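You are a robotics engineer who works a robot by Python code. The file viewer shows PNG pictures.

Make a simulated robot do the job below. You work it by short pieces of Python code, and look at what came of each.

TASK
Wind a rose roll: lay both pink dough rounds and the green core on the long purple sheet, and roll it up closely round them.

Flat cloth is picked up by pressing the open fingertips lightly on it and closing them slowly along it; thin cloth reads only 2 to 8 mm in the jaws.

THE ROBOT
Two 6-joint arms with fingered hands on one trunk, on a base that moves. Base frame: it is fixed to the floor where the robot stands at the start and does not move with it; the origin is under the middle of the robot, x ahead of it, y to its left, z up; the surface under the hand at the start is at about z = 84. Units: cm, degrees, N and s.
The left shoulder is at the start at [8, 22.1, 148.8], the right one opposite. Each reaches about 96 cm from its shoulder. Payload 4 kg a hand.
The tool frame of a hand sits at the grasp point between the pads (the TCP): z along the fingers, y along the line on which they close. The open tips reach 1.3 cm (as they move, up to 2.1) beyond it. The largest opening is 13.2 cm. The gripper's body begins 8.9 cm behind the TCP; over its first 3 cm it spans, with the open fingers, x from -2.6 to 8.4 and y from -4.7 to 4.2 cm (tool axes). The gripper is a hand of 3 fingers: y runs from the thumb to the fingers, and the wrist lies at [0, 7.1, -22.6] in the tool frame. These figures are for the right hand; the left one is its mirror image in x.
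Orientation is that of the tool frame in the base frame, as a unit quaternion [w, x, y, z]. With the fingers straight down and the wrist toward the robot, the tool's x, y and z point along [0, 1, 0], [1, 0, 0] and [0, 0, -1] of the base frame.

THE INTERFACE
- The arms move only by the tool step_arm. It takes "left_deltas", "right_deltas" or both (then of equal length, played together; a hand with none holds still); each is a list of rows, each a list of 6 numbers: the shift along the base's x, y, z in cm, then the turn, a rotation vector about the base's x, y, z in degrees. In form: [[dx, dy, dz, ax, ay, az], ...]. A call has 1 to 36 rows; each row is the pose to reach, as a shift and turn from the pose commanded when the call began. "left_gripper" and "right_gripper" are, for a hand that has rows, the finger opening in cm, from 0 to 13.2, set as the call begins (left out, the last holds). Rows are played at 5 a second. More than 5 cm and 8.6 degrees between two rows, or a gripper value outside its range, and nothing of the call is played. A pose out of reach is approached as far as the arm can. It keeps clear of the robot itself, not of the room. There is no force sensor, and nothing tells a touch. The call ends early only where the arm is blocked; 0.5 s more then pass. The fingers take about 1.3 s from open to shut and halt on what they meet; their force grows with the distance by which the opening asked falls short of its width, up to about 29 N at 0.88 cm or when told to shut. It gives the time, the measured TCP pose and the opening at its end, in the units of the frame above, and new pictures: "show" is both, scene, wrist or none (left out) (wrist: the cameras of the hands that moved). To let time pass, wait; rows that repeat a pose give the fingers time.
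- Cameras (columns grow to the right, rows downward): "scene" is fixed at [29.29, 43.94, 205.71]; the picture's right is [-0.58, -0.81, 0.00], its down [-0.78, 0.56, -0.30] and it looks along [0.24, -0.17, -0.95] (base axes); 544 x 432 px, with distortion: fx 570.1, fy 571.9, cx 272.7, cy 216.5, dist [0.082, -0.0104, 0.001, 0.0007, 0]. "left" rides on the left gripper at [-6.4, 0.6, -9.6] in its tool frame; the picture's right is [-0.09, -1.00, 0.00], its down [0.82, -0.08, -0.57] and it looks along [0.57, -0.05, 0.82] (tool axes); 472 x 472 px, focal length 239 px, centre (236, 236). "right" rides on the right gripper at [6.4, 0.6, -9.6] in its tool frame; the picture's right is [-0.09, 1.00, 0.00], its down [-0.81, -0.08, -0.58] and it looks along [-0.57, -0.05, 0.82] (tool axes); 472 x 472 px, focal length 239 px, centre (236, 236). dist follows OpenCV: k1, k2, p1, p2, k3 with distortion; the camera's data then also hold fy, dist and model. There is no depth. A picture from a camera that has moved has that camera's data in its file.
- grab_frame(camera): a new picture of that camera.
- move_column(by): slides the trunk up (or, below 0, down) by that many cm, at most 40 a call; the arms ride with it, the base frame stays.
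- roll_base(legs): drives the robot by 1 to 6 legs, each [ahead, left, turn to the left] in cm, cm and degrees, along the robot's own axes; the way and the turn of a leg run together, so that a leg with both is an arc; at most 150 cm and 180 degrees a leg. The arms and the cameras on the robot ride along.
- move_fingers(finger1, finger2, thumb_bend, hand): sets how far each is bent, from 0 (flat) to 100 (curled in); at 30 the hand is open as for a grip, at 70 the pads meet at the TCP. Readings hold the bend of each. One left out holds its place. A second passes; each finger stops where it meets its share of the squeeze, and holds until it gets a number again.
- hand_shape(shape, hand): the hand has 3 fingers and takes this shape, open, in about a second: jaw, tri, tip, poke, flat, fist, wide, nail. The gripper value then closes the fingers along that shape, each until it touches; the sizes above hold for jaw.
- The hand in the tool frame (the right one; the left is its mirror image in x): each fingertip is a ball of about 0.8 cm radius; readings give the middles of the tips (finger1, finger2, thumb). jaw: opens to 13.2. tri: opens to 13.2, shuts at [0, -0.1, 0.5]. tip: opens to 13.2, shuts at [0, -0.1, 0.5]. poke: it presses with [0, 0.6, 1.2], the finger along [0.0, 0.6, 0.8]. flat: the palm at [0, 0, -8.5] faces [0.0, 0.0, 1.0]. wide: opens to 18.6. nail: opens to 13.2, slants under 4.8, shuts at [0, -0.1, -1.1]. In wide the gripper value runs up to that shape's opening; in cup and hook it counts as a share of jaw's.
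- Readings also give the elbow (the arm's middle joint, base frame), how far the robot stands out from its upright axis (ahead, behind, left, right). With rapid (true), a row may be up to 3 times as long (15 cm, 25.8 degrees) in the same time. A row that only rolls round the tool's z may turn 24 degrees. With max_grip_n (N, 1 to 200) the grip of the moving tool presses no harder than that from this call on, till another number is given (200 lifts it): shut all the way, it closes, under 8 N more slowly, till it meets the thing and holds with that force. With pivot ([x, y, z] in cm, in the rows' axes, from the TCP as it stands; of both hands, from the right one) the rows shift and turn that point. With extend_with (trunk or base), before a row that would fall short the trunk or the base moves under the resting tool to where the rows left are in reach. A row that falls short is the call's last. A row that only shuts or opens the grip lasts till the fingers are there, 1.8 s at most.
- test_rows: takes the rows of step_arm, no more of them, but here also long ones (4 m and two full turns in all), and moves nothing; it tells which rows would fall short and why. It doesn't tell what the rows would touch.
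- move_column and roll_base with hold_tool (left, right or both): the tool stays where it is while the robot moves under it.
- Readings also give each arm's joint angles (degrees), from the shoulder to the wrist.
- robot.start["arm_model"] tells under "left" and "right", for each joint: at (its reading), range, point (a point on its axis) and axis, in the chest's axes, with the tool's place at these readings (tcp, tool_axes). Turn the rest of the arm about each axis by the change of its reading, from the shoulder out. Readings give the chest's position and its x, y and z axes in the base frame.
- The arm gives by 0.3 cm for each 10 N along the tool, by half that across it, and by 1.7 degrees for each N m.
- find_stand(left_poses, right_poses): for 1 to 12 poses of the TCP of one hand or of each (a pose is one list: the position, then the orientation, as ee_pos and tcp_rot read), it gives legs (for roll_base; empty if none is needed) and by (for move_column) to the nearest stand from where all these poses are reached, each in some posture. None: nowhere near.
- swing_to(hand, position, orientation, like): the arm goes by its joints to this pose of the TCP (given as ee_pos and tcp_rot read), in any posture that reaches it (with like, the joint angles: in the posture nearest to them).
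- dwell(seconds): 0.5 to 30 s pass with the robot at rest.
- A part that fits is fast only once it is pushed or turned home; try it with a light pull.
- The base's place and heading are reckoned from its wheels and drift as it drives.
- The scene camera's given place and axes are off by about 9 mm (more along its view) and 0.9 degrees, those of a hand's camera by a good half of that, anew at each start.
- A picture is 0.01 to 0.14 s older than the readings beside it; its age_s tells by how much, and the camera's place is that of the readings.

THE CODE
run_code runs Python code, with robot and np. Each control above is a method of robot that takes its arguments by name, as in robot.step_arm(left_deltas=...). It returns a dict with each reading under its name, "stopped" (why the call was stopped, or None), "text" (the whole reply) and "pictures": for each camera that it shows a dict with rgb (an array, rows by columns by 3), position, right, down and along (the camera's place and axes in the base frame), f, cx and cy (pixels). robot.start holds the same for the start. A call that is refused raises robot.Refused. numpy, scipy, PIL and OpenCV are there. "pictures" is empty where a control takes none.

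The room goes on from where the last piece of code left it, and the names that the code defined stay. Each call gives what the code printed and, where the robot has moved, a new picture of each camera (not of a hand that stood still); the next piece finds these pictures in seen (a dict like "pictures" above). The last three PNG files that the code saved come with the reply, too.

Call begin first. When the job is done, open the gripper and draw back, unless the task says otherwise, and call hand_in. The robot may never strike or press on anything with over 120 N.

Request:
begin()

```text
The code runs in /workdir/runs/start0.
t: 0.0
left_ee_pos: [72.84, 22.06, 98.7]
left_tcp_rot: [0.175, 0.685, 0.685, 0.174]
left_finger_gap: 13.18
left_shape: jaw
left_bend: [30.0, 30.0, 30.0]
left_fingertips: [[-1.18, 7.33, 0.47], [1.24, 7.37, 0.48], [0.04, -7.5, 0.42]]
left_joint angles: [0.0, 36.6, 0.0, 61.9, 0.0, -109.7, 0.0]
left_elbow: [33.26, 22.29, 120.47]
right_ee_pos: [64.88, -2.07, 98.5]
right_tcp_rot: [0.0, 0.707, 0.707, -0.001]
right_finger_gap: 13.21
right_shape: jaw
right_bend: [30.0, 30.0, 30.0]
right_fingertips: [[1.22, 7.37, 0.49], [-1.2, 7.44, 0.52], [-0.04, -7.44, 0.34]]
right_joint angles: [-17.4, 58.5, 0.0, 19.0, 12.3, -115.6, 18.9]
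right_elbow: [40.39, -12.3, 132.41]
trunk travel left (down, up): [-74.0, 10.0]
robot x, y, heading: [-0.03, -0.09, 0.2]
stands out: [80.7, 29.0, 29.3, 31.0]
chest position: [0.54, 0.07, 148.79]
chest axes: [[1.0, 0.0, -0.0039], [0.0, 1.0, -0.0006], [0.0039, 0.0006, 1.0]]
at 0 s; pictures: scene, right, left
```

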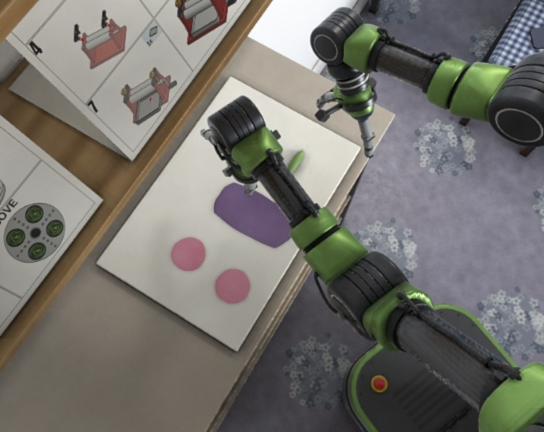

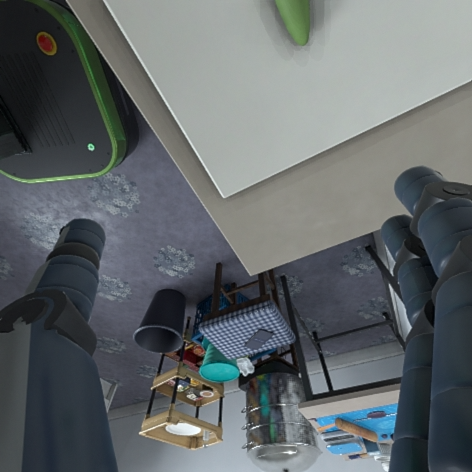

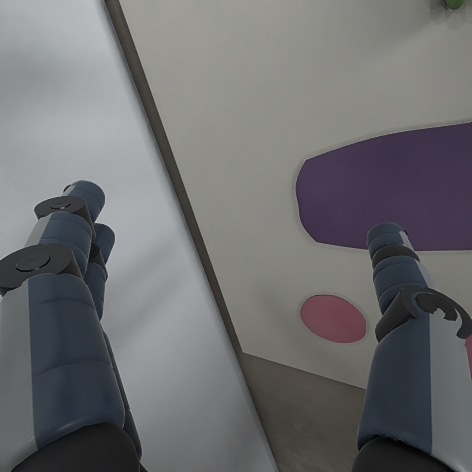

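```python
import numpy as np, cv2, json
from PIL import Image
s=robot.start
for k,v in s.items():
    if k not in('pictures','text'): print(k, v)
for k,p in s['pictures'].items():
    print(k,{a:(b if a!='rgb' else b.shape) for a,b in p.items()})
im=Image.fromarray(s['pictures']['scene']['rgb']).resize((1088*1,864*1),Image.LANCZOS); im.save('scene0.png')
```

```text
stopped None
t 0.0
left_ee_pos [72.84, 22.06, 98.7]
left_tcp_rot [0.175, 0.685, 0.685, 0.174]
left_finger_gap 13.18
left_shape jaw
left_bend [30.0, 30.0, 30.0]
left_fingertips [[-1.18, 7.33, 0.47], [1.24, 7.37, 0.48], [0.04, -7.5, 0.42]]
left_joint angles [0.0, 36.6, 0.0, 61.9, 0.0, -109.7, 0.0]
left_elbow [33.26, 22.29, 120.47]
right_ee_pos [64.88, -2.07, 98.5]
right_tcp_rot [0.0, 0.707, 0.707, -0.001]
right_finger_gap 13.21
right_shape jaw
right_bend [30.0, 30.0, 30.0]
right_fingertips [[1.22, 7.37, 0.49], [-1.2, 7.44, 0.52], [-0.04, -7.44, 0.34]]
right_joint angles [-17.4, 58.5, 0.0, 19.0, 12.3, -115.6, 18.9]
right_elbow [40.39, -12.3, 132.41]
trunk travel left (down, up) [-74.0, 10.0]
robot x, y, heading [-0.03, -0.09, 0.2]
stands out [80.7, 29.0, 29.3, 31.0]
chest position [0.54, 0.07, 148.79]
chest axes [[1.0, 0.0, -0.0039], [0.0, 1.0, -0.0006], [0.0039, 0.0006, 1.0]]
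arm_model {'left': {'at': [0.0, 36.59, 0.0, 61.91, -0.01, -109.69, -0.05], 'range': [[-107.0, 107.0], [-66.0, 124.0], [0.0, 0.0], [2.0, 147.0], [-164.0, 164.0], [-115.0, 115.0], [-172.0, 172.0]], 'point': [[7.39, 21.99, 10.42], [7.43, 21.99, 0.06], [14.17, 22.0, -8.95], [32.93, 22.01, -27.69], [44.33, 22.01, -29.78], [67.31, 22.01, -26.26], [65.98, 22.01, -33.13]], 'axis': [[-0.0039, -0.0006, 1.0], [-0.0001, -1.0, -0.0006], [0.0, 0.0, 0.0], [-0.0001, -1.0, -0.0006], [-0.9884, 0.0002, -0.1517], [0.0, -1.0, -0.0008], [0.1903, -0.0008, 0.9817]], 'slides': [False, False, False, False, False, False, False], 'tcp': [72.08, 22.02, -49.41], 'tool_axes': [[0.0008, 1.0, 0.0007], [0.8744, -0.001, 0.4853], [0.4853, 0.0002, -0.8744]]}, 'right': {'at': [-17.4, 58.54, 0.0, 19.01, 12.26, -115.59, 18.88], 'range': [[-107.0, 107.0], [-66.0, 124.0], [0.0, 0.0], [2.0, 147.0], [-164.0, 164.0], [-115.0, 115.0], [-172.0, 172.0]], 'point': [[7.39, -22.18, 10.39], [7.43, -22.17, 0.03], [16.61, -19.3, -5.8], [39.9, -12.01, -16.17], [49.34, -9.05, -22.2], [71.03, -2.26, -27.13], [66.57, -2.26, -32.52]], 'axis': [[0.0039, 0.0006, -1.0], [0.299, -0.9543, 0.0006], [0.0, 0.0, 0.0], [0.299, -0.9543, 0.0006], [0.9326, 0.2921, -0.2119], [0.2493, -0.9461, -0.2069], [-0.6382, 0.0002, -0.7699]], 'slides': [False, False, False, False, False, False, False], 'tcp': [64.1, -2.25, -49.73], 'tool_axes': [[-0.0001, 1.0, 0.0004], [1.0, 0.0001, 0.006], [0.006, 0.0004, -1.0]]}}
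scene {'position': array([ 29.29,  43.94, 205.71]), 'right': array([-0.5839, -0.8118,  0.    ]), 'down': array([-0.7751,  0.5575, -0.2974]), 'along': array([ 0.2414, -0.1736, -0.9548]), 'f': 570.1, 'cx': 272.7, 'cy': 216.5, 'fy': 571.9, 'dist': array([ 0.082 , -0.0104,  0.001 ,  0.0007,  0.    ]), 'model': 'radial', 'age_s': 0.096, 'rgb': (432, 544, 3)}
right {'position': array([ 65.24,   4.22, 108.17]), 'right': array([ 0.9958, -0.092 , -0.0011]), 'down': array([-0.0746, -0.8145,  0.5753]), 'along': array([-0.0538, -0.5728, -0.8179]), 'f': 239.3, 'cx': 236.0, 'cy': 236.0, 'age_s': 0.113, 'rgb': (472, 472, 3)}
left {'position': array([ 68.63,  15.65, 107.6 ]), 'right': array([-0.8742, -0.091 , -0.477 ]), 'down': array([-0.3404,  0.8154,  0.4684]), 'along': array([ 0.3463,  0.5718, -0.7437]), 'f': 239.3, 'cx': 236.0, 'cy': 236.0, 'age_s': 0.095, 'rgb': (472, 472, 3)}
at 0 s; pictures: scene0.png
```

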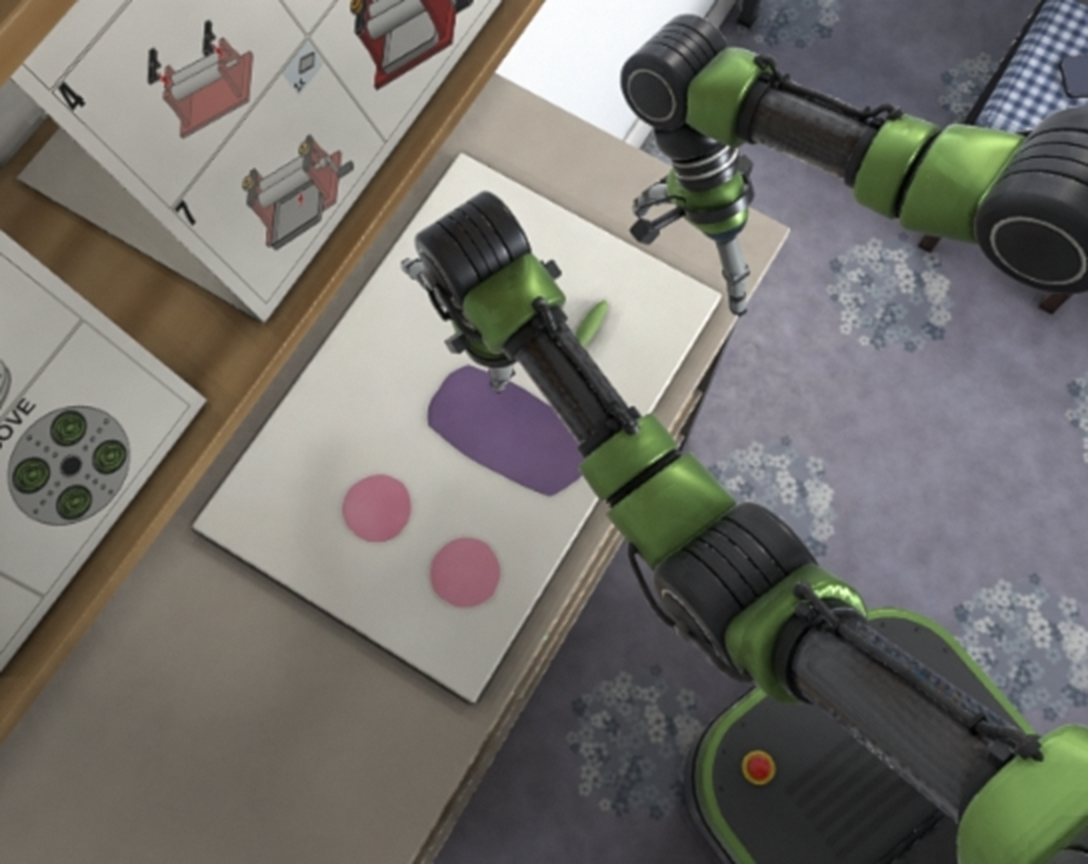

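```python
from scipy.spatial.transform import Rotation as R
def ray(p,u,v):
    f=p['f']; fy=p.get('fy',f)
    if 'dist' in p and p['dist'] is not None:
        K=np.array([[f,0,p['cx']],[0,fy,p['cy']],[0,0,1]])
        x,y=cv2.undistortPoints(np.array([[[u,v]]],float),K,np.array(p['dist']))[0,0]
    else:
        x=(u-p['cx'])/f; y=(v-p['cy'])/fy
    d=np.array(p['along'])+x*np.array(p['right'])+y*np.array(p['down'])
    return d
def bp(p,u,v,z):
    d=ray(p,u,v); o=np.array(p['position'])
    return o+d*(z-o[2])/d[2]
def proj(p,P):
    P=np.atleast_2d(np.array(P,float))-np.array(p['position'])
    c=np.stack([P@np.array(p['right']),P@np.array(p['down']),P@np.array(p['along'])],1)
    f=p['f']; fy=p.get('fy',f)
    if 'dist' in p and p['dist'] is not None:
        K=np.array([[f,0,p['cx']],[0,fy,p['cy']],[0,0,1]])
        return cv2.projectPoints(c,np.zeros(3),np.zeros(3),K,np.array(p['dist']))[0][:,0]
    return np.stack([p['cx']+f*c[:,0]/c[:,2],p['cy']+fy*c[:,1]/c[:,2]],1)
def tri(obs):
    A=np.zeros((3,3));b=np.zeros(3)
    for p,u,v in obs:
        d=ray(p,u,v);d/=np.linalg.norm(d);M=np.eye(3)-np.outer(d,d);A+=M;b+=M@np.array(p['position'])
    X=np.linalg.solve(A,b)
    return X,[np.round(proj(p,X)[0]-[u,v],1) for p,u,v in obs]
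S=s['pictures']
np.set_printoptions(precision=2,suppress=True)
for n,(u,v) in dict(c1=(464,154),c2=(721,298),c3=(474,700),c4=(193,526),p1=(377,508),p2=(465,572),tip=(604,301),s1=(428,416),s2=(465,365),s3=(550,494)).items():
    print(n,bp(S['scene'],u/2-.25,v/2-.25,84))
print(tri([(S['scene'],721/2,298/2),(S['right'],224,197)]))
print(tri([(S['scene'],193/2,526/2),(S['left'],243,352)]))
print(tri([(S['scene'],377/2,508/2),(S['left'],333,318)]))
print(tri([(S['scene'],604/2,301/2),(S['right'],303,44)]))
```

```text
c1 [94.36  9.3  84.  ]
c2 [61.53 -4.2  84.  ]
c3 [40.99 44.72 84.  ]
c4 [73.89 58.92 84.  ]
p1 [63.94 41.77 84.  ]
p2 [52.52 37.96 84.  ]
tip [69.14  6.99 84.  ]
s1 [69.46 31.36 84.  ]
s2 [72.05 24.53 84.  ]
s3 [54.16 25.5  84.  ]
(array([62.39, -6.52, 82.21]), [array([ 4.1, -5.2]), array([ -3.8, -12.9])])
(array([74.88, 59.04, 83.43]), [array([-2.3, -2.9]), array([4.3, 0.7])])
(array([64.45, 41.8 , 82.55]), [array([-0.7, -0.4]), array([1.4, 0. ])])
(array([71.4 ,  5.36, 78.32]), [array([-1.6, -1.2]), array([-5. ,  2.4])])
at 0 s; pictures: none, as the robot has not moved
```

```python
def q2R(q): return R.from_quat([q[1],q[2],q[3],q[0]])
def R2q(r):
    q=r.as_quat(); return [q[3],q[0],q[1],q[2]]
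last=dict(s)
cmd={h:[np.array(s[h+'_ee_pos'],float),q2R(s[h+'_tcp_rot'])] for h in('left','right')}
def upd(r):
    global last
    last.update({k:v for k,v in r.items() if k!='pictures'})
    return r
def sync(h):
    cmd[h]=[np.array(last[h+'_ee_pos'],float),q2R(last[h+'_tcp_rot'])]
def interp(p0,r0,p1,r1,step,astep):
    rv=(r1*r0.inv()).as_rotvec()
    n=int(max(1,np.ceil(np.linalg.norm(p1-p0)/step-1e-6),np.ceil(np.degrees(np.linalg.norm(rv))/astep-1e-6)))
    return [(p0+(p1-p0)*k/n,R.from_rotvec(rv*k/n)*r0) for k in range(1,n+1)]
def rows_of(h,poses):
    p0,r0=cmd[h]
    return [list(map(float,np.r_[p-p0,np.degrees((r*r0.inv()).as_rotvec())])) for p,r in poses]
def play(paths,grip=None,show=None,quiet=False,**kw):
    # paths: {hand:[(p,R),...]} absolute poses
    n=max(len(v) for v in paths.values())
    paths={h:list(v)+[v[-1]]*(n-len(v)) for h,v in paths.items()}
    for i in range(0,n,36):
        a=dict(kw)
        for h,v in paths.items():
            a[h+'_deltas']=rows_of(h,v[i:i+36])
            if grip and h in grip and i==0: a[h+'_gripper']=float(grip[h])
        if show and i+36>=n: a['show']=show
        r=upd(robot.step_arm(**a))
        for h,v in paths.items():
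            cmd[h]=[np.array(v[i:i+36][-1][0],float),v[i:i+36][-1][1]]
        if r['stopped']:
            print('STOPPED',r['stopped']); print(r['text'][:600])
            for h in paths: sync(h)
            break
    if not quiet:
        for h in paths:
            print(h,'t',r['t'],'pos',r[h+'_ee_pos'],'err',np.array(r[h+'_ee_pos'])-cmd[h][0],'aerr',np.degrees((q2R(r[h+'_tcp_rot'])*cmd[h][1].inv()).as_rotvec()),'gap',r[h+'_finger_gap'])
    return r
def go(h,p=None,r=None,step=3,astep=7,grip=None,hold=0,**kw):
    p=cmd[h][0] if p is None else np.array(p,float); r=cmd[h][1] if r is None else r
    path=interp(*cmd[h],p,r,step,astep); path+=[path[-1]]*hold
    return play({h:path},grip=None if grip is None else {h:grip},**kw)
DOWN=R.from_matrix(np.array([[0,1,0],[1,0,0],[0,0,-1]]).T)
def Rz(a): return R.from_euler('z',a,degrees=True)
def test(h,p,r):
    rr=robot.test_rows(**{h+'_deltas':rows_of(h,interp(*cmd[h],np.array(p,float),r,10,20))})
    return rr['text']
print(test('left',[58,28,106],Rz(23)*DOWN))
print(test('right',[55,-5,106],Rz(23)*DOWN))
```

```text
left hand would fall short: row 1, 2 (row 1: joint 5 at its end (1 is at the shoulder); short by 6.6 cm and 13.0 degrees; no clear posture reaches the last pose from here; with extend_with the robot looks for a place from which the rows are in reach)
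left fingertips at the last pose, as now bent (base frame): [[65.1, 29.8, 105.7], [64.2, 32.0, 105.7], [51.0, 25.1, 105.8]]
right hand would fall short: row 1, 2 (row 1: joint 5 at its end (1 is at the shoulder); short by 6.4 cm and 12.0 degrees; no clear posture reaches the last pose from here; with extend_with the robot looks for a place from which the rows are in reach)
right fingertips at the last pose, as now bent (base frame): [[60.9, -1.2, 105.8], [61.9, -3.4, 105.7], [47.7, -8.1, 105.8]]
at 0 s; pictures: scene
```

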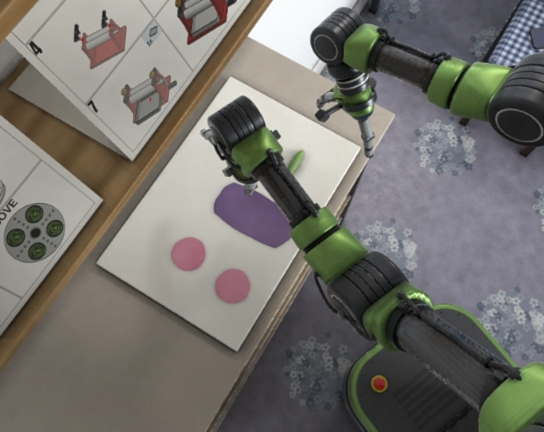

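```python
from scipy.optimize import least_squares
AM=s['arm_model']
def fk(h,q,all=False):
    m=AM[h]; Rm=np.eye(3); t=np.zeros(3); pts=[]
    for i in range(7):
        pt=np.array(m['point'][i]); pts.append(Rm@pt+t)
        ax=np.array(m['axis'][i])
        if np.linalg.norm(ax)<0.5: continue
        Ri=R.from_rotvec(ax/np.linalg.norm(ax)*np.radians(q[i]-m['at'][i])).as_matrix()
        t=t+Rm@(pt-Ri@pt); Rm=Rm@Ri
    P=Rm@np.array(m['tcp'])+t; A=Rm@np.array(m['tool_axes']).T
    return (P,A,pts) if all else (P,A)
def chest(dz=0,dyaw=0,dxy=(0,0)):
    C=np.array(last['chest axes']).T; c=np.array(last['chest position'])+[dxy[0],dxy[1],dz]
    return c,Rz(dyaw).as_matrix()@C
def ik(h,p,r,q0=None,ch=None,lim=True):
    c,C=chest() if ch is None else ch
    pc=C.T@(np.array(p)-c); Ac=C.T@r.as_matrix()
    idx=[0,1,3,4,5,6]
    q0=np.array(last[h+'_joint angles'] if q0 is None else q0,float)
    rg=np.array(AM[h]['range'])[idx]
    def f(x):
        q=np.zeros(7);q[idx]=x
        P,A=fk(h,q)
        return np.r_[P-pc,30*R.from_matrix(A@Ac.T).as_rotvec()]
    x0=np.clip(q0[idx],rg[:,0]+.01,rg[:,1]-.01)
    o=least_squares(f,x0,bounds=(rg[:,0],rg[:,1])) if lim else least_squares(f,x0)
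    q=np.zeros(7);q[idx]=o.x
    return q,np.linalg.norm(o.fun)
for dz in (0,10):
  for z in (85,90,95,100,105):
    print(dz,z,ik('left',[58,28,z],Rz(23)*DOWN,ch=chest(dz),lim=False),ik('right',[58,18,z],Rz(23)*DOWN,ch=chest(dz),lim=False))
```

```text
0 85 (array([   8.75,   36.98,    0.  ,   36.13,    9.83, -111.93,   14.71]), np.float64(6.894608932391849e-09)) (array([-37.24,  53.24,   0.  ,  12.12,   9.18, -95.36,  12.55]), np.float64(7.983576623584603))
0 90 (array([   8.75,   32.73,    0.  ,   52.29,   10.97, -123.65,   17.13]), np.float64(9.397183697486379e-14)) (array([ -37.21,   56.66,    0.  ,   12.12,    9.32, -100.8 ,   13.25]), np.float64(6.01653048106177))
0 95 (array([   8.75,   31.48,    0.  ,   62.77,   12.44, -132.69,   19.51]), np.float64(2.3874654471012565e-08)) (array([ -37.19,   60.2 ,    0.  ,   12.12,    9.53, -106.19,   14.  ]), np.float64(4.285224407262998))
0 100 (array([   8.75,   31.8 ,    0.  ,   70.58,   14.44, -140.6 ,   22.26]), np.float64(4.788457797671511e-14)) (array([ -37.18,   63.83,    0.  ,   12.12,    9.81, -111.47,   14.8 ]), np.float64(2.792481745975646))
0 105 (array([   8.75,   33.27,    0.  ,   76.55,   17.26, -147.76,   25.73]), np.float64(1.0282632040469772e-12)) (array([ -37.17,   67.55,    0.  ,   12.12,   10.19, -116.58,   15.66]), np.float64(1.5422037313090957))
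10 85 (array([  8.68,  41.78,   0.  ,  12.11,   9.12, -88.81,  11.21]), np.float64(3.8537652213234987)) (array([-37.33,  46.76,   0.  ,  12.12,   9.1 , -84.72,  11.27]), np.float64(12.613978573929087))
10 90 (array([  8.73,  45.11,   0.  ,  12.11,   9.16, -94.93,  11.92]), np.float64(1.1825377360967713)) (array([-37.28,  49.93,   0.  ,  12.12,   9.11, -89.98,  11.89]), np.float64(10.18383701936461))
10 95 (array([   8.75,   36.98,    0.  ,   36.13,    9.83, -111.93,   14.71]), np.float64(6.894608932391849e-09)) (array([-37.24,  53.24,   0.  ,  12.12,   9.18, -95.36,  12.55]), np.float64(7.983576623584603))
10 100 (array([   8.75,   32.73,    0.  ,   52.29,   10.97, -123.65,   17.13]), np.float64(9.397183697486379e-14)) (array([ -37.21,   56.66,    0.  ,   12.12,    9.32, -100.8 ,   13.25]), np.float64(6.01653048106177))
10 105 (array([   8.75,   31.48,    0.  ,   62.77,   12.44, -132.69,   19.51]), np.float64(2.3874654471012565e-08)) (array([ -37.19,   60.2 ,    0.  ,   12.12,    9.53, -106.19,   14.  ]), np.float64(4.285224407262998))
at 0 s; pictures: none, as the robot has not moved
```

```python
nvec=np.array([np.cos(np.radians(23)),np.sin(np.radians(23)),0]); tvec=np.array([-nvec[1],nvec[0],0])
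for z in (84,110,125,140,155):
    a=bp(S['scene'],0,372,z); b=bp(S['scene'],275,0,z)
    print(z,a,b,a@nvec,b@nvec)
tgt=np.array([55,45,106]); r0=Rz(20)*R.from_euler('y',-25,degrees=True)*cmd['left'][1]
print(ik('left',tgt,r0)); print(test('left',tgt,r0))
```

```text
84 [65.64 85.65 84.  ] [105.72 -11.72  84.  ] 93.89029128346246 92.73510218825392
110 [ 57.88  76.74 110.  ] [ 89.39   0.17 110.  ] 83.26043805167735 82.35202339139957
125 [ 53.4  71.6 125. ] [ 79.97   7.03 125.  ] 77.12783041795517 76.36178562398358
140 [ 48.92  66.46 140.  ] [ 70.55  13.89 140.  ] 70.99522278423298 70.3715478565676
155 [ 44.44  61.32 155.  ] [ 61.13  20.75 155.  ] 64.8626151505108 64.38131008915161
(array([  28.22,    4.56,    0.  ,  114.6 ,    2.08, -105.71,   -7.47]), np.float64(1.2624555263979863e-11))
every row is in reach
left fingertips at the last pose, as now bent (base frame): [[59.8, 45.5, 111.8], [59.0, 47.8, 111.8], [51.0, 43.6, 99.9]]
at 0 s; pictures: scene
```

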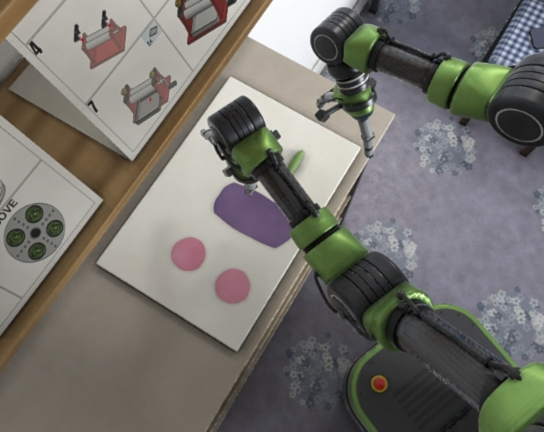

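```python
r=go('left',[52,48,106],Rz(28)*R.from_euler('y',-25,degrees=True)*cmd['left'][1],step=3,astep=5)
print(r['text'])
```

```text
left t 3.6 pos [51.99, 48.18, 106.19] err [-0.01  0.18  0.19] aerr [ 0.01 -0.09 -0.21] gap 13.18
t: 3.6
left_ee_pos: [51.99, 48.18, 106.19]
left_tcp_rot: [0.234, 0.461, 0.764, 0.386]
left_finger_gap: 13.18
left_shape: jaw
left_bend: [30.0, 30.0, 30.0]
left_fingertips: [[-1.18, 7.33, 0.47], [1.24, 7.37, 0.48], [0.04, -7.5, 0.42]]
left_joint angles: [32.0, 2.3, 0.0, 117.9, 1.2, -106.4, -3.8]
left_elbow: [12.43, 24.7, 111.47]
right_ee_pos: [64.82, -2.01, 98.52]
right_tcp_rot: [0.0, 0.707, 0.707, -0.002]
right_finger_gap: 13.21
right_shape: jaw
right_bend: [30.0, 30.0, 30.0]
right_fingertips: [[1.22, 7.37, 0.49], [-1.2, 7.44, 0.52], [-0.04, -7.44, 0.34]]
right_joint angles: [-17.4, 59.3, 0.0, 17.6, 12.2, -115.0, 18.7]
right_elbow: [40.86, -11.79, 132.73]
left joints allow a turn about the tool's z of: [160.0, -170.0]
trunk travel left (down, up): [-74.0, 10.0]
robot x, y, heading: [-0.03, -0.09, 0.2]
stands out: [78.2, 29.0, 52.6, 30.9]
chest position: [0.41, 0.14, 148.65]
chest axes: [[1.0, 0.0, -0.0028], [0.0, 1.0, -0.001], [0.0028, 0.001, 1.0]]
at 4 s; pictures: scene, left
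```

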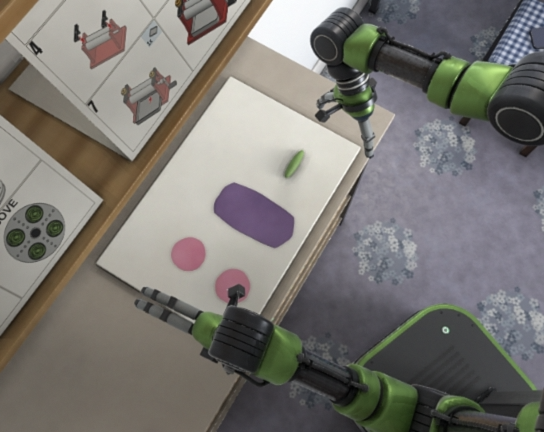

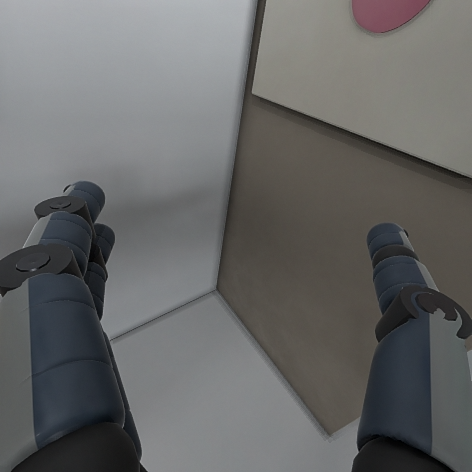

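```python
def crop(p,box,sc,name):
    im=Image.fromarray(p['rgb']).crop(box); im=im.resize((int(im.width*sc),int(im.height*sc)),Image.BICUBIC); im.save(name)
crop(seen['scene'],(150,120,350,320),5,'c.png')
S1=seen['scene']
def masks(p):
    rgb=cv2.GaussianBlur(p['rgb'],(3,3),0).astype(float); r_,g_,b_=rgb[...,0],rgb[...,1],rgb[...,2]
    hsv=cv2.cvtColor(cv2.GaussianBlur(p['rgb'],(3,3),0),cv2.COLOR_RGB2HSV).astype(float); H=hsv[...,0]*2;Sa=hsv[...,1]/255
    return dict(purple=(H>255)&(H<305)&(Sa>0.22),pink=((H>320)|(H<5))&(Sa>0.22),green=(H>65)&(H<140)&(Sa>0.3))
def blobs(p,col,z,amin=60):
    m=masks(p)[col].astype(np.uint8)
    cs,_=cv2.findContours(m,cv2.RETR_EXTERNAL,cv2.CHAIN_APPROX_NONE)
    out=[]
    for c in cs:
        if cv2.contourArea(c)<amin: continue
        P=np.array([bp(p,u,v,z) for u,v in c[:,0].astype(float)])
        rect=cv2.minAreaRect(P[:,:2].astype(np.float32))
        out.append((rect,P,c[:,0]))
    return out
for col in('purple','pink','green'):
    for rect,P,c in blobs(S1,col,84 if col!='green' else 85):
        print(col,np.round(rect[0],1),np.round(rect[1],1),round(rect[2],1),c.mean(0))
```

```text
purple [62.8 24.9] [18.2  9.3] 23.2 [254.02 214.81]
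pink [52.6 37.8] [7.1 6.7] 56.1 [233.38 286.41]
pink [64.  41.8] [7.  7.2] 56.4 [188.3  253.66]
pink [111.8   9.8] [3.  8.1] 72.6 [188.97  28.48]
pink [111.    0.8] [3.6 7.1] 72.4 [220.4    9.65]
green [ 6.7 21.1] [2.  2.2] 55.1 [434.56 426.5 ]
green [-2.5  5.5] [3.4 6.1] 32.9 [527.94 418.46]
green [ 6.8 14.6] [8.6 2.7] 58.0 [459.51 403.99]
green [34.4 38.1] [ 7.9 10.3] 29.8 [278.81 356.26]
green [48.5 47.6] [4.7 6.7] 31.1 [206.   327.51]
green [16.5 15.9] [38.9 21. ] 72.3 [419.91 362.54]
green [83.1 67.6] [2.5 2.7] 61.6 [ 36.86 250.54]
green [88.6 69.8] [3.  2.7] 11.4 [ 15.41 237.  ]
green [85.5 62.1] [2.5 2.6] 77.6 [ 54.27 227.97]
green [90.9 64.1] [2.9 2.6] 10.9 [ 33.89 213.91]
green [67.3 10.8] [1.4 6.6] 22.1 [293.4 163.5]
green [68.5 -9.4] [4.5 1.3] 67.2 [359.5  112.45]
green [ 72.8 -10.6] [8.3 4.5] 54.0 [352.19  96.59]
green [ 59.  -33.8] [18.  14.6] 40.8 [467.48  85.57]
green [ 82.5 -20.2] [ 7.8 12.2] 34.3 [360.58  48.65]
at 4 s; pictures: c.png
```

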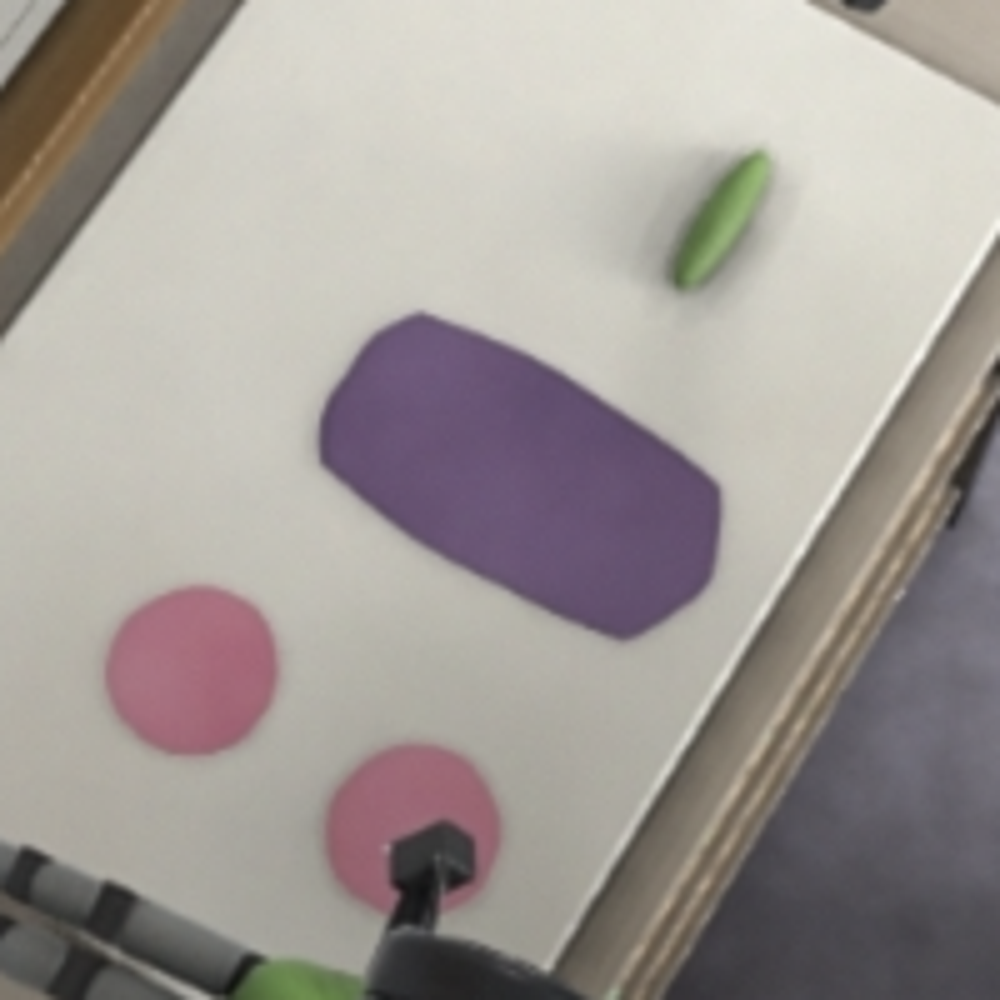

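```python
def NT(n,t,z): return n*nvec+t*tvec+np.array([0,0,z])
def ori(yaw=0,pitch=0,roll=0):
    # yaw about z (rel. to table normal); pitch>0 : tool z leans toward tool +y side ; roll>0: tool z leans toward +x(tool) side
    return Rz(23+yaw)*R.from_euler('y',-pitch,degrees=True)*R.from_euler('x',roll,degrees=True)*DOWN
def ikm(h,p,r,ch=None):
    best=[]
    for q5,q6,q7 in[(0,-90,0),(0,-60,120),(0,-60,-120),(90,-60,0),(-90,-60,0),(140,60,0),(-140,60,0),(60,-70,120),(-60,-70,-120),(60,-70,-120),(-60,-70,120)]:
        q,e=ik(h,p,r,q0=[0,30,0,60,q5,q6,q7],ch=ch)
        if e<0.05 and not any(np.abs(q-b).max()<2 for b in best): best.append(q)
    return best
for dz in(0,):
  ch=chest(dz,23)
  for yaw in (0,45,90,135,180,-135,-90,-45):
    for n in(58,77):
        print(dz,yaw,n,[np.round(q).astype(int).tolist() for q in ikm('left',NT(n,-1.6,85),ori(yaw),ch)])
```

```text
0 0 58 []
0 0 77 []
0 45 58 [[-19, 40, 0, 30, 35, -91, 58], [-19, 40, 0, 30, -145, 91, -122]]
0 45 77 []
0 90 58 [[-18, 25, 0, 56, 40, -72, 98], [-18, 25, 0, 56, -140, 72, -82]]
0 90 77 []
0 135 58 [[-22, 18, 0, 68, 19, -49, 150], [-22, 18, 0, 68, -161, 49, -30]]
0 135 77 []
0 180 58 [[-29, 18, 0, 67, -23, -51, -142], [-29, 18, 0, 67, 157, 51, 38]]
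0 180 77 []
0 -135 58 [[-32, 27, 0, 54, -41, -75, -94], [-32, 27, 0, 54, 139, 75, 86]]
0 -135 77 []
0 -90 58 [[-31, 43, 0, 24, -33, -91, -52], [-31, 44, 0, 24, 147, 91, 128]]
0 -90 77 []
0 -45 58 []
0 -45 77 []
at 4 s; pictures: none, as the robot has not moved
```

```python
import time
def ik1(h,p,r,ch,yaw):
    q7=(yaw+180)%360-180
    q,e=ik(h,p,r,q0=[0,30,0,60,30*np.sin(np.radians(yaw)),-80,np.clip(q7+10,-160,160)*(1 if h=='left' else 1)],ch=ch)
    return q,e
t0=time.time()
for dz in(-5,-12,-20):
  ch=chest(dz,23)
  for yaw,pitch in ((0,0),(0,20),(0,40),(90,0),(-90,0),(180,0)):
    out=''
    for n in(50,58,66,74,80):
        out+=' | '
        for z in (85,95):
            q,e=ik1('left',NT(n,-1.6,z),ori(yaw,pitch),ch,yaw)
            out+=('ok' if e<0.05 else '--')+' '
    print(dz,yaw,pitch,out)
print(time.time()-t0)
```

```text
-5 0 0  | -- --  | ok --  | -- --  | -- --  | -- -- 
-5 0 20  | ok --  | ok --  | ok --  | -- --  | -- -- 
-5 0 40  | ok ok  | ok ok  | ok ok  | ok ok  | -- -- 
-5 90 0  | ok ok  | ok ok  | ok ok  | -- --  | -- -- 
-5 -90 0  | ok --  | ok --  | -- ok  | -- --  | -- -- 
-5 180 0  | ok ok  | ok ok  | ok ok  | -- ok  | -- -- 
-12 0 0  | -- --  | -- --  | -- ok  | -- --  | -- -- 
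-12 0 20  | -- --  | -- --  | ok --  | -- ok  | -- -- 
-12 0 40  | ok --  | ok --  | ok ok  | ok ok  | -- ok 
-12 90 0  | ok ok  | ok ok  | ok ok  | -- ok  | -- -- 
-12 -90 0  | -- --  | ok --  | ok ok  | -- --  | -- -- 
-12 180 0  | ok ok  | ok ok  | ok ok  | ok ok  | -- ok 
-20 0 0  | -- --  | -- --  | -- --  | -- --  | -- -- 
-20 0 20  | -- --  | -- --  | -- --  | ok --  | -- -- 
-20 0 40  | -- --  | -- --  | ok --  | ok --  | ok ok 
-20 90 0  | ok ok  | ok ok  | ok ok  | ok ok  | -- -- 
-20 -90 0  | -- --  | -- --  | ok --  | -- --  | -- -- 
-20 180 0  | ok ok  | ok ok  | ok ok  | ok ok  | -- ok 
11.79853630065918
at 4 s; pictures: none, as the robot has not moved
```

```python
crop(seen['scene'],(200,200,544,432),3,'c.png')
for z in(20,30):
    print(z,[bp(S1,u,v,z)[:2] for u,v in[(455,304),(420,312),(356,362),(520,380)]], [bp(S['scene'],u,v,z)[:2] for u,v in[(346,385),(362,432)]])
for u,v in[(395,115),(207,431)]:
    P=bp(S1,u,v,82.5);print(P,P@nvec,P@tvec)
for u,v in[(232,77),(360,149),(237,350),(96,263)]:
    P=bp(S1,u,v,84);print(P,P@nvec,P@tvec)
```

```text
20 [array([ 18.05, -20.34]), array([22.54, -9.57]), array([22.28, 16.79]), array([-10.63, -20.88])] [array([18.73, 23.57]), array([ 5.47, 27.93])]
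30 [array([ 18.65, -16.88]), array([22.9 , -6.69]), array([22.66, 18.25]), array([ -8.48, -17.39])] [array([19.3 , 24.67]), array([ 6.75, 28.79])]
[ 63.93 -16.83  82.5 ] 52.277473961686646 -40.47045570861595
[31.71 58.43 82.5 ] 52.02420435322902 41.39766304262454
[94.27  9.29 84.  ] 90.400999258672 -28.28220804813813
[61.51 -4.11 84.  ] 55.01514953708625 -27.819676870459745
[40.92 44.71 84.  ] 55.13519382792377 25.165358237601737
[73.88 58.99 84.  ] 91.0515151516217 25.433181561256074
at 4 s; pictures: c.png
```

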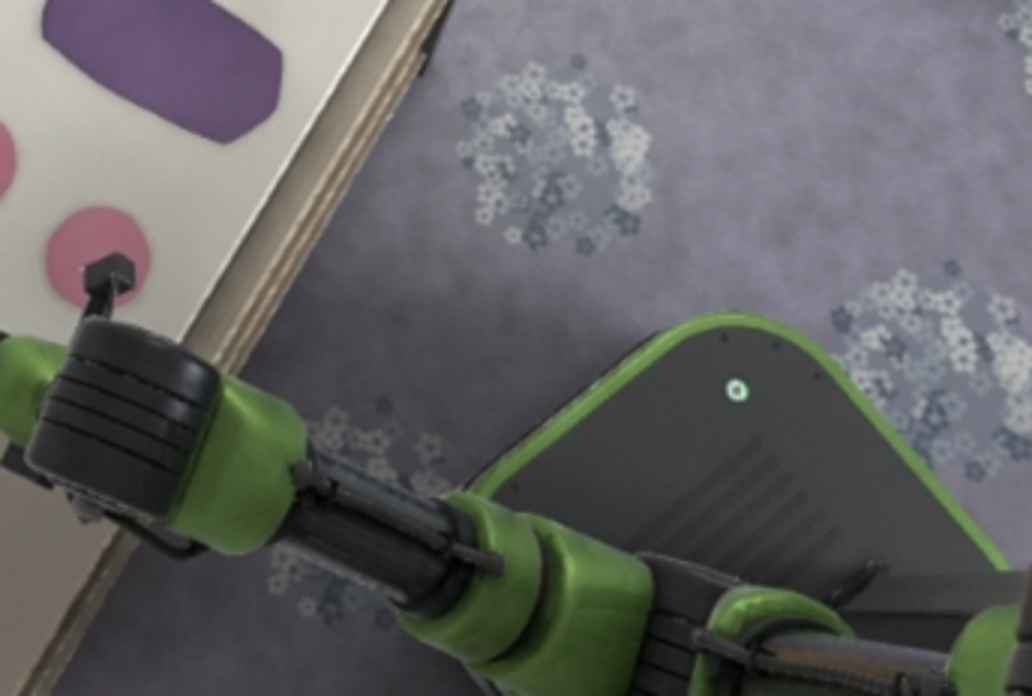

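```python
tg=np.array([52,-22,112]); rr=ori(-23+10,80)
print(ik('right',tg,rr)); print(test('right',tg,rr))
r=go('right',[60,-12,104],ori(-23+5,45),step=3,astep=6)
if not r['stopped']: r=go('right',tg,rr,step=3,astep=6)
```

```text
(array([  8.73, -19.51,   0.  , 134.1 ,  12.27, -76.47, -17.46]), np.float64(3.180435980369095e-14))
right hand would fall short: row 1, 2, 3, 4, 5 (row 1: joint 5 at its end (1 is at the shoulder); short by 5.5 cm and 16.0 degrees; another posture of the arm reaches the last pose; with extend_with the robot looks for a place from which the rows are in reach)
right fingertips at the last pose, as now bent (base frame): [[53.1, -20.7, 119.4], [53.5, -23.1, 119.4], [50.7, -22.4, 104.8]]
right t 4.6 pos [64.66, -2.18, 98.46] err [ 4.66  9.82 -5.54] aerr [-2.12 45.13 -4.8 ] gap 13.21
right t 5.3 pos [64.7, -2.23, 98.51] err [ 12.7   19.77 -13.49] aerr [-6.95 79.46 -8.33] gap 13.21
at 5 s; pictures: scene
```

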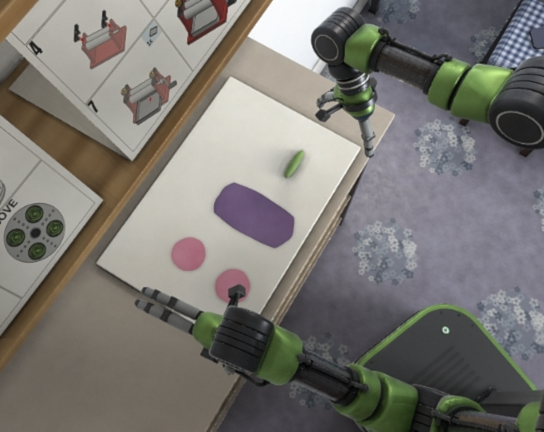

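```python
print(r['text']); print(r.keys())
sync('right')
q0=np.array(last['right_joint angles']); q1=np.array([8.73,-19.51,0,134.1,12.27,-76.47,-17.46])
def fkw(h,q):
    c,C=chest(); P,A=fk(h,q); return c+C@P,R.from_matrix(C@A)
for a in np.linspace(0,1,9):
    P,Rr=fkw('right',q0+(q1-q0)*a); print(a,P,P@nvec,Rr.as_matrix()[:,2])
```

```text
t: 5.3
left_ee_pos: [51.98, 48.17, 106.18]
left_tcp_rot: [0.234, 0.461, 0.764, 0.386]
left_finger_gap: 13.18
left_shape: jaw
left_bend: [30.0, 30.0, 30.0]
left_fingertips: [[-1.18, 7.33, 0.47], [1.24, 7.37, 0.48], [0.04, -7.5, 0.42]]
left_joint angles: [32.0, 2.3, 0.0, 117.9, 1.2, -106.4, -3.8]
left_elbow: [12.43, 24.7, 111.47]
right_ee_pos: [64.7, -2.23, 98.51]
right_tcp_rot: [0.002, 0.707, 0.707, 0.002]
right_finger_gap: 13.21
right_shape: jaw
right_bend: [30.0, 30.0, 30.0]
right_fingertips: [[1.22, 7.37, 0.49], [-1.2, 7.44, 0.52], [-0.04, -7.44, 0.34]]
right_joint angles: [-17.3, 58.2, 0.0, 19.7, 12.1, -115.8, 18.9]
right_elbow: [40.15, -11.83, 132.32]
right hand out of reach, approached as far as the arm can: row 1 (row 1: joint 5 at its end (1 is at the shoulder); short by 2.4 cm and 6.0 degrees)
right joints allow a turn about the tool's z of: [10.0, -10.0]
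trunk travel left (down, up): [-74.0, 10.0]
robot x, y, heading: [-0.03, -0.09, 0.2]
stands out: [78.1, 29.0, 52.6, 30.9]
chest position: [0.42, 0.13, 148.66]
chest axes: [[1.0, 0.0, -0.0029], [0.0, 1.0, -0.001], [0.0029, 0.001, 1.0]]
dict_keys(['stopped', 'text', 't', 'left_ee_pos', 'left_tcp_rot', 'left_finger_gap', 'left_shape', 'left_bend', 'left_fingertips', 'left_joint angles', 'left_elbow', 'right_ee_pos', 'right_tcp_rot', 'right_finger_gap', 'right_shape', 'right_bend', 'right_fingertips', 'right_joint angles', 'right_elbow', 'right hand out of reach, approached as far as the arm can', "right joints allow a turn about the tool's z of", 'trunk travel left (down, up)', 'robot x, y, heading', 'stands out', 'chest position', 'chest axes', 'pictures'])
0.0 [64.45 -2.33 98.72] 58.41967751030805 [ 0.01 -0.   -1.  ]
0.125 [66.77 -4.52 95.16] 59.700062607351356 [ 0.17  0.08 -0.98]
0.25 [67.98 -7.13 93.  ] 59.790655634746685 [ 0.33  0.15 -0.93]
0.375 [ 68.02 -10.01  92.34] 58.70071415108786 [ 0.49  0.19 -0.85]
0.5 [ 66.87 -12.96  93.24] 56.49170328542441 [ 0.63  0.21 -0.75]
0.625 [ 64.58 -15.8   95.72] 53.27424444478354 [ 0.75  0.22 -0.62]
0.75 [ 61.24 -18.35  99.73] 49.20211742624927 [ 0.85  0.21 -0.48]
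0.875 [ 56.99 -20.46 105.2 ] 44.463665265662634 [ 0.92  0.19 -0.33]
1.0 [ 52.01 -22.01 112.01] 39.27113955469075 [ 0.97  0.17 -0.17]
at 5 s; pictures: none, as the robot has not moved
```

```python
def play(paths,grip=None,show=None,quiet=False,**kw):
    n=max(len(v) for v in paths.values())
    paths={h:list(v)+[v[-1]]*(n-len(v)) for h,v in paths.items()}
    for i in range(0,n,36):
        a=dict(kw)
        for h,v in paths.items():
            a[h+'_deltas']=rows_of(h,v[i:i+36])
            if grip and h in grip and i==0: a[h+'_gripper']=float(grip[h])
        if show and i+36>=n: a['show']=show
        r=upd(robot.step_arm(**a))
        for h,v in paths.items():
            cmd[h]=[np.array(v[i:i+36][-1][0],float),v[i:i+36][-1][1]]
        short=[k+': '+str(r[k]) for k in r if 'out of reach' in k or 'blocked' in k]
        if r['stopped'] or short:
            for h in paths: sync(h)
            raise RuntimeError('move ended early: %s %s\n%s'%(r['stopped'],short,r['text']))
    if not quiet:
        for h in paths:
            p=np.array(r[h+'_ee_pos'])
            print(h,'t',r['t'],'ntz',np.array([p@nvec,p@tvec,p[2]]),'err',p-cmd[h][0],'aerr',np.degrees((q2R(r[h+'_tcp_rot'])*cmd[h][1].inv()).as_rotvec()),'gap',r[h+'_finger_gap'])
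    return r
def dens(h,poses,step=3,astep=7):
    out=[];p0,r0=cmd[h]
    for p,r_ in poses:
        out+=interp(p0,r0,np.array(p,float),r_,step,astep); p0,r0=np.array(p,float),r_
    return out
def jpath(h,qs,n=10):
    q=np.array(last[h+'_joint angles']); out=[]
    for q1 in qs:
        for a in np.linspace(0,1,n+1)[1:]: out.append(fkw(h,q+(np.array(q1)-q)*a))
        q=np.array(q1)
    return out
qm=np.array([-10,42,0,50,12,-105,10])
pp=jpath('right',[qm,q1],7)
print([np.round(p,0).tolist() for p,_ in pp])
path=dens('right',pp,4,8)
print(robot.test_rows(right_deltas=rows_of('right',path))['text'])
r=play({'right':path})
```

```text
[[66.0, -3.0, 98.0], [67.0, -3.0, 98.0], [68.0, -4.0, 97.0], [70.0, -5.0, 97.0], [71.0, -6.0, 97.0], [72.0, -6.0, 97.0], [72.0, -7.0, 98.0], [72.0, -10.0, 96.0], [70.0, -13.0, 96.0], [68.0, -15.0, 97.0], [65.0, -17.0, 99.0], [61.0, -19.0, 102.0], [57.0, -21.0, 107.0], [52.0, -22.0, 112.0]]
every row is in reach
right fingertips at the last pose, as now bent (base frame): [[53.4, -20.7, 119.5], [53.8, -23.0, 119.5], [50.9, -22.3, 104.9]]
right t 10.8 ntz [ 39.07 -40.44 112.22] err [-0.24  0.05  0.21] aerr [-0.11  0.07  0.09] gap 13.21
at 11 s; pictures: scene, right
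```

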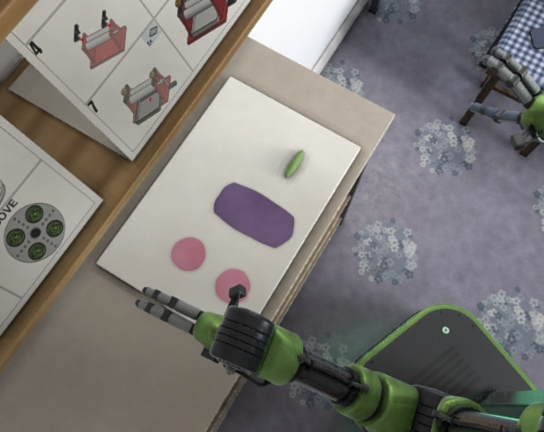

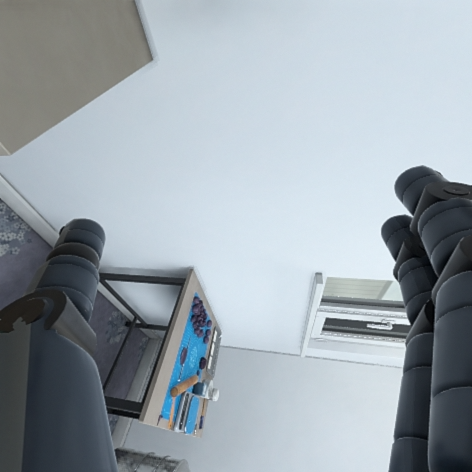

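```python
r=upd(robot.roll_base(legs=[[0,0,23]])); print(r['text'])
sync('left');sync('right')
r=go('right',None,cmd['right'][1]*R.from_euler('z',-110,degrees=True),astep=8)
```

```text
t: 12.6
left_ee_pos: [29.37, 64.42, 106.13]
left_tcp_rot: [0.153, 0.301, 0.84, 0.425]
left_finger_gap: 13.18
left_shape: jaw
left_bend: [30.0, 30.0, 30.0]
left_fingertips: [[-1.18, 7.33, 0.47], [1.24, 7.37, 0.48], [0.04, -7.5, 0.42]]
left_joint angles: [31.8, 2.4, 0.0, 117.6, 1.1, -106.4, -3.7]
left_elbow: [1.7, 27.65, 111.59]
right_ee_pos: [56.29, -0.36, 112.21]
right_tcp_rot: [0.308, 0.367, 0.673, 0.563]
right_finger_gap: 13.21
right_shape: jaw
right_bend: [30.0, 30.0, 30.0]
right_fingertips: [[1.22, 7.37, 0.49], [-1.2, 7.44, 0.52], [-0.04, -7.44, 0.34]]
right_joint angles: [9.2, -20.2, 0.0, 135.2, 12.5, -76.9, -18.0]
right_elbow: [6.73, -19.25, 112.11]
trunk travel left (down, up): [-74.0, 10.0]
robot x, y, heading: [0.2, 0.43, 22.4]
stands out: [58.0, 29.0, 52.5, 30.7]
chest position: [0.12, 0.22, 148.7]
chest axes: [[0.9223, 0.3865, -0.0014], [-0.3865, 0.9223, -0.0001], [0.0012, 0.0006, 1.0]]
right t 16.0 ntz [ 51.49 -22.38 112.15] err [-0.15 -0.12 -0.06] aerr [-0.27  0.06 -0.22] gap 13.21
at 16 s; pictures: scene, right, left
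```

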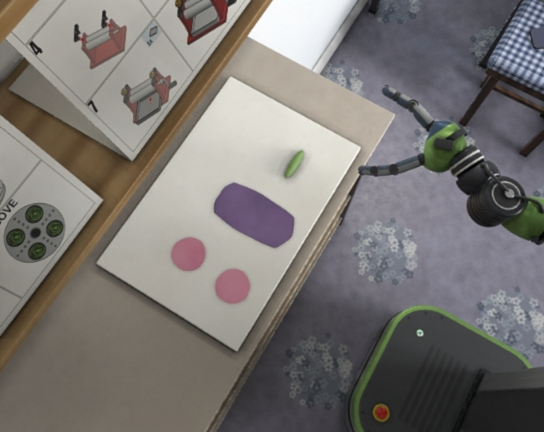

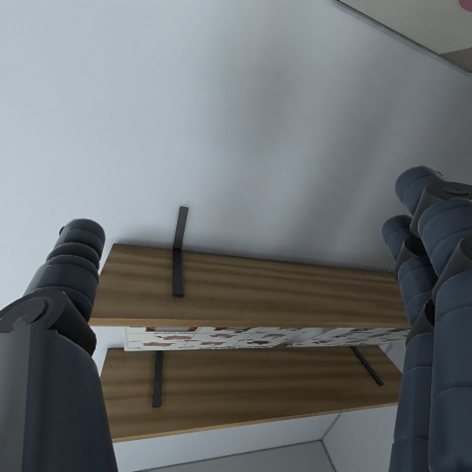

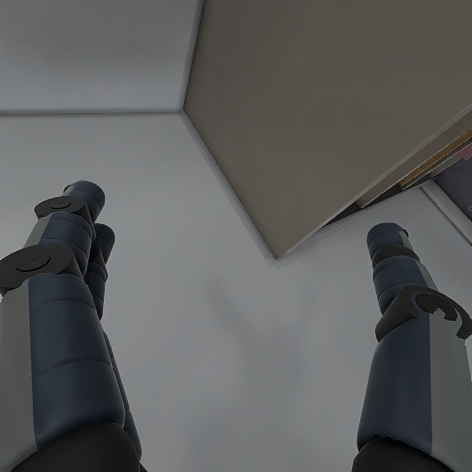

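```python
p=seen['right']
def bpn(p,u,v,n):
    d=ray(p,u,v);o=np.array(p['position']); P=o+d*(n-o@nvec)/(d@nvec); return P
def ntz(P): P=np.array(P); return np.stack([P@nvec,P@tvec,P[...,2]],-1)
print(ntz(bpn(p,113,243,93)),ntz(bpn(p,390,271,93)),ntz(bpn(p,184,207,93)))
z=bpn(p,113,243,93)[2]
print(ntz(bp(p,92,319,z)),ntz(bp(p,400,323,z)))
```

```text
[ 93.   -35.67 137.87] [ 93.    45.76 135.97] [ 93.   -21.72 126.5 ]
[ 70.39 -33.49 137.87] [ 72.25  29.09 137.87]
at 16 s; pictures: none, as the robot has not moved
```

```python
r=upd(robot.roll_base(legs=[[12,0,0]])); print(r['robot x, y, heading'],r['stopped'])
sync('left');sync('right')
for dz in(5,0,-7):
  ch=chest(dz)
  for yaw,pitch in ((0,0),(0,20),(0,40),(90,0),(-90,0),(180,0),(180,-30),(180,30)):
    out=''
    for n in(56,63,70,77,83):
        out+=' | '
        for z in (85,95):
            q,e=ik1('left',NT(n,-1.6,z),ori(yaw,pitch),ch,yaw)
            out+=('ok' if e<0.05 else '--')+' '
    print(dz,yaw,pitch,out)
```

```text
[11.59, 4.78, 22.4] None
5 0 0  | ok --  | -- --  | -- ok  | -- --  | -- -- 
5 0 20  | ok --  | ok ok  | ok ok  | -- ok  | -- -- 
5 0 40  | ok ok  | ok ok  | ok ok  | ok ok  | -- ok 
5 90 0  | ok ok  | ok ok  | ok ok  | -- ok  | -- -- 
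5 -90 0  | ok --  | ok ok  | -- ok  | -- --  | -- -- 
5 180 0  | ok ok  | ok ok  | ok ok  | ok ok  | -- ok 
5 180 -30  | ok ok  | ok ok  | ok ok  | ok ok  | -- ok 
5 180 30  | ok ok  | ok ok  | -- ok  | -- --  | -- -- 
0 0 0  | -- --  | ok --  | -- --  | -- --  | -- -- 
0 0 20  | ok --  | ok --  | ok --  | -- ok  | -- -- 
0 0 40  | ok ok  | ok ok  | ok ok  | ok ok  | -- ok 
0 90 0  | ok ok  | ok ok  | ok ok  | -- ok  | -- -- 
0 -90 0  | ok --  | ok --  | ok ok  | -- ok  | -- -- 
0 180 0  | ok ok  | ok ok  | ok ok  | ok ok  | -- ok 
0 180 -30  | ok ok  | ok ok  | ok ok  | ok ok  | ok ok 
0 180 30  | ok ok  | ok ok  | -- ok  | -- --  | -- -- 
-7 0 0  | -- --  | -- --  | -- --  | -- --  | -- -- 
-7 0 20  | -- --  | -- --  | ok --  | ok --  | -- ok 
-7 0 40  | ok --  | ok --  | ok ok  | ok ok  | ok ok 
-7 90 0  | ok ok  | ok ok  | ok ok  | ok ok  | -- ok 
-7 -90 0  | -- --  | -- --  | ok --  | -- ok  | -- -- 
-7 180 0  | ok ok  | ok ok  | ok ok  | ok ok  | ok ok 
-7 180 -30  | ok ok  | ok ok  | ok ok  | ok ok  | ok ok 
-7 180 30  | ok ok  | ok ok  | ok ok  | -- ok  | -- --
at 18 s; pictures: scene, right, left
```

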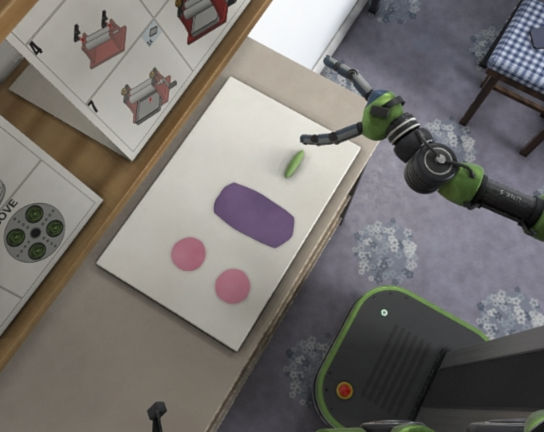

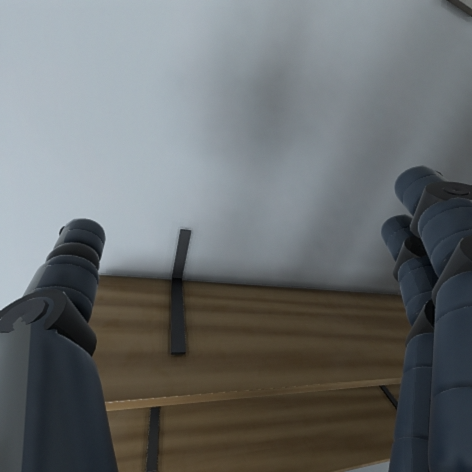

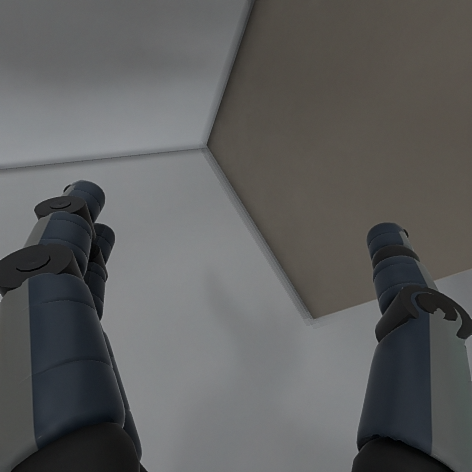

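```python
def run(h,poses,step=3,astep=7,grip=None,hold=0,check=True,**kw):
    path=dens(h,poses,step,astep); path+=[path[-1]]*hold
    if check:
        sub=path[::max(1,int(np.ceil(len(path)/34)))]+[path[-1]]
        tx=robot.test_rows(**{h+'_deltas':rows_of(h,sub)})['text']
        if 'every row is in reach' not in tx: raise RuntimeError(tx)
    return play({h:path},grip=None if grip is None else {h:grip},**kw)
print(ntz(cmd['left'][0]))
r=run('left',[(NT(66,36,103),ori(50,45)),(NT(66,14,96),ori(90,0))])
```

```text
[ 64.21  47.77 106.11]
Traceback (most recent call last):
  File "code17", line 10, in <module>
    r=run('left',[(NT(66,36,103),ori(50,45)),(NT(66,14,96),ori(90,0))])
  File "code17", line 7, in run
    if 'every row is in reach' not in tx: raise RuntimeError(tx)
                                          ^^^^^^^^^^^^^^^^^^^^^^
RuntimeError: left hand would fall short: row 7, 8, 9, 10 (row 7: joint 5 at its end (1 is at the shoulder); short by 2.6 cm and 7.0 degrees; another posture of the arm reaches the last pose; with extend_with the robot looks for a place from which the rows are in reach)
left fingertips at the last pose, as now bent (base frame): [[53.6, 46.0, 95.5], [51.4, 45.1, 95.5], [58.3, 31.8, 95.6]]
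at 18 s; pictures: scene
```

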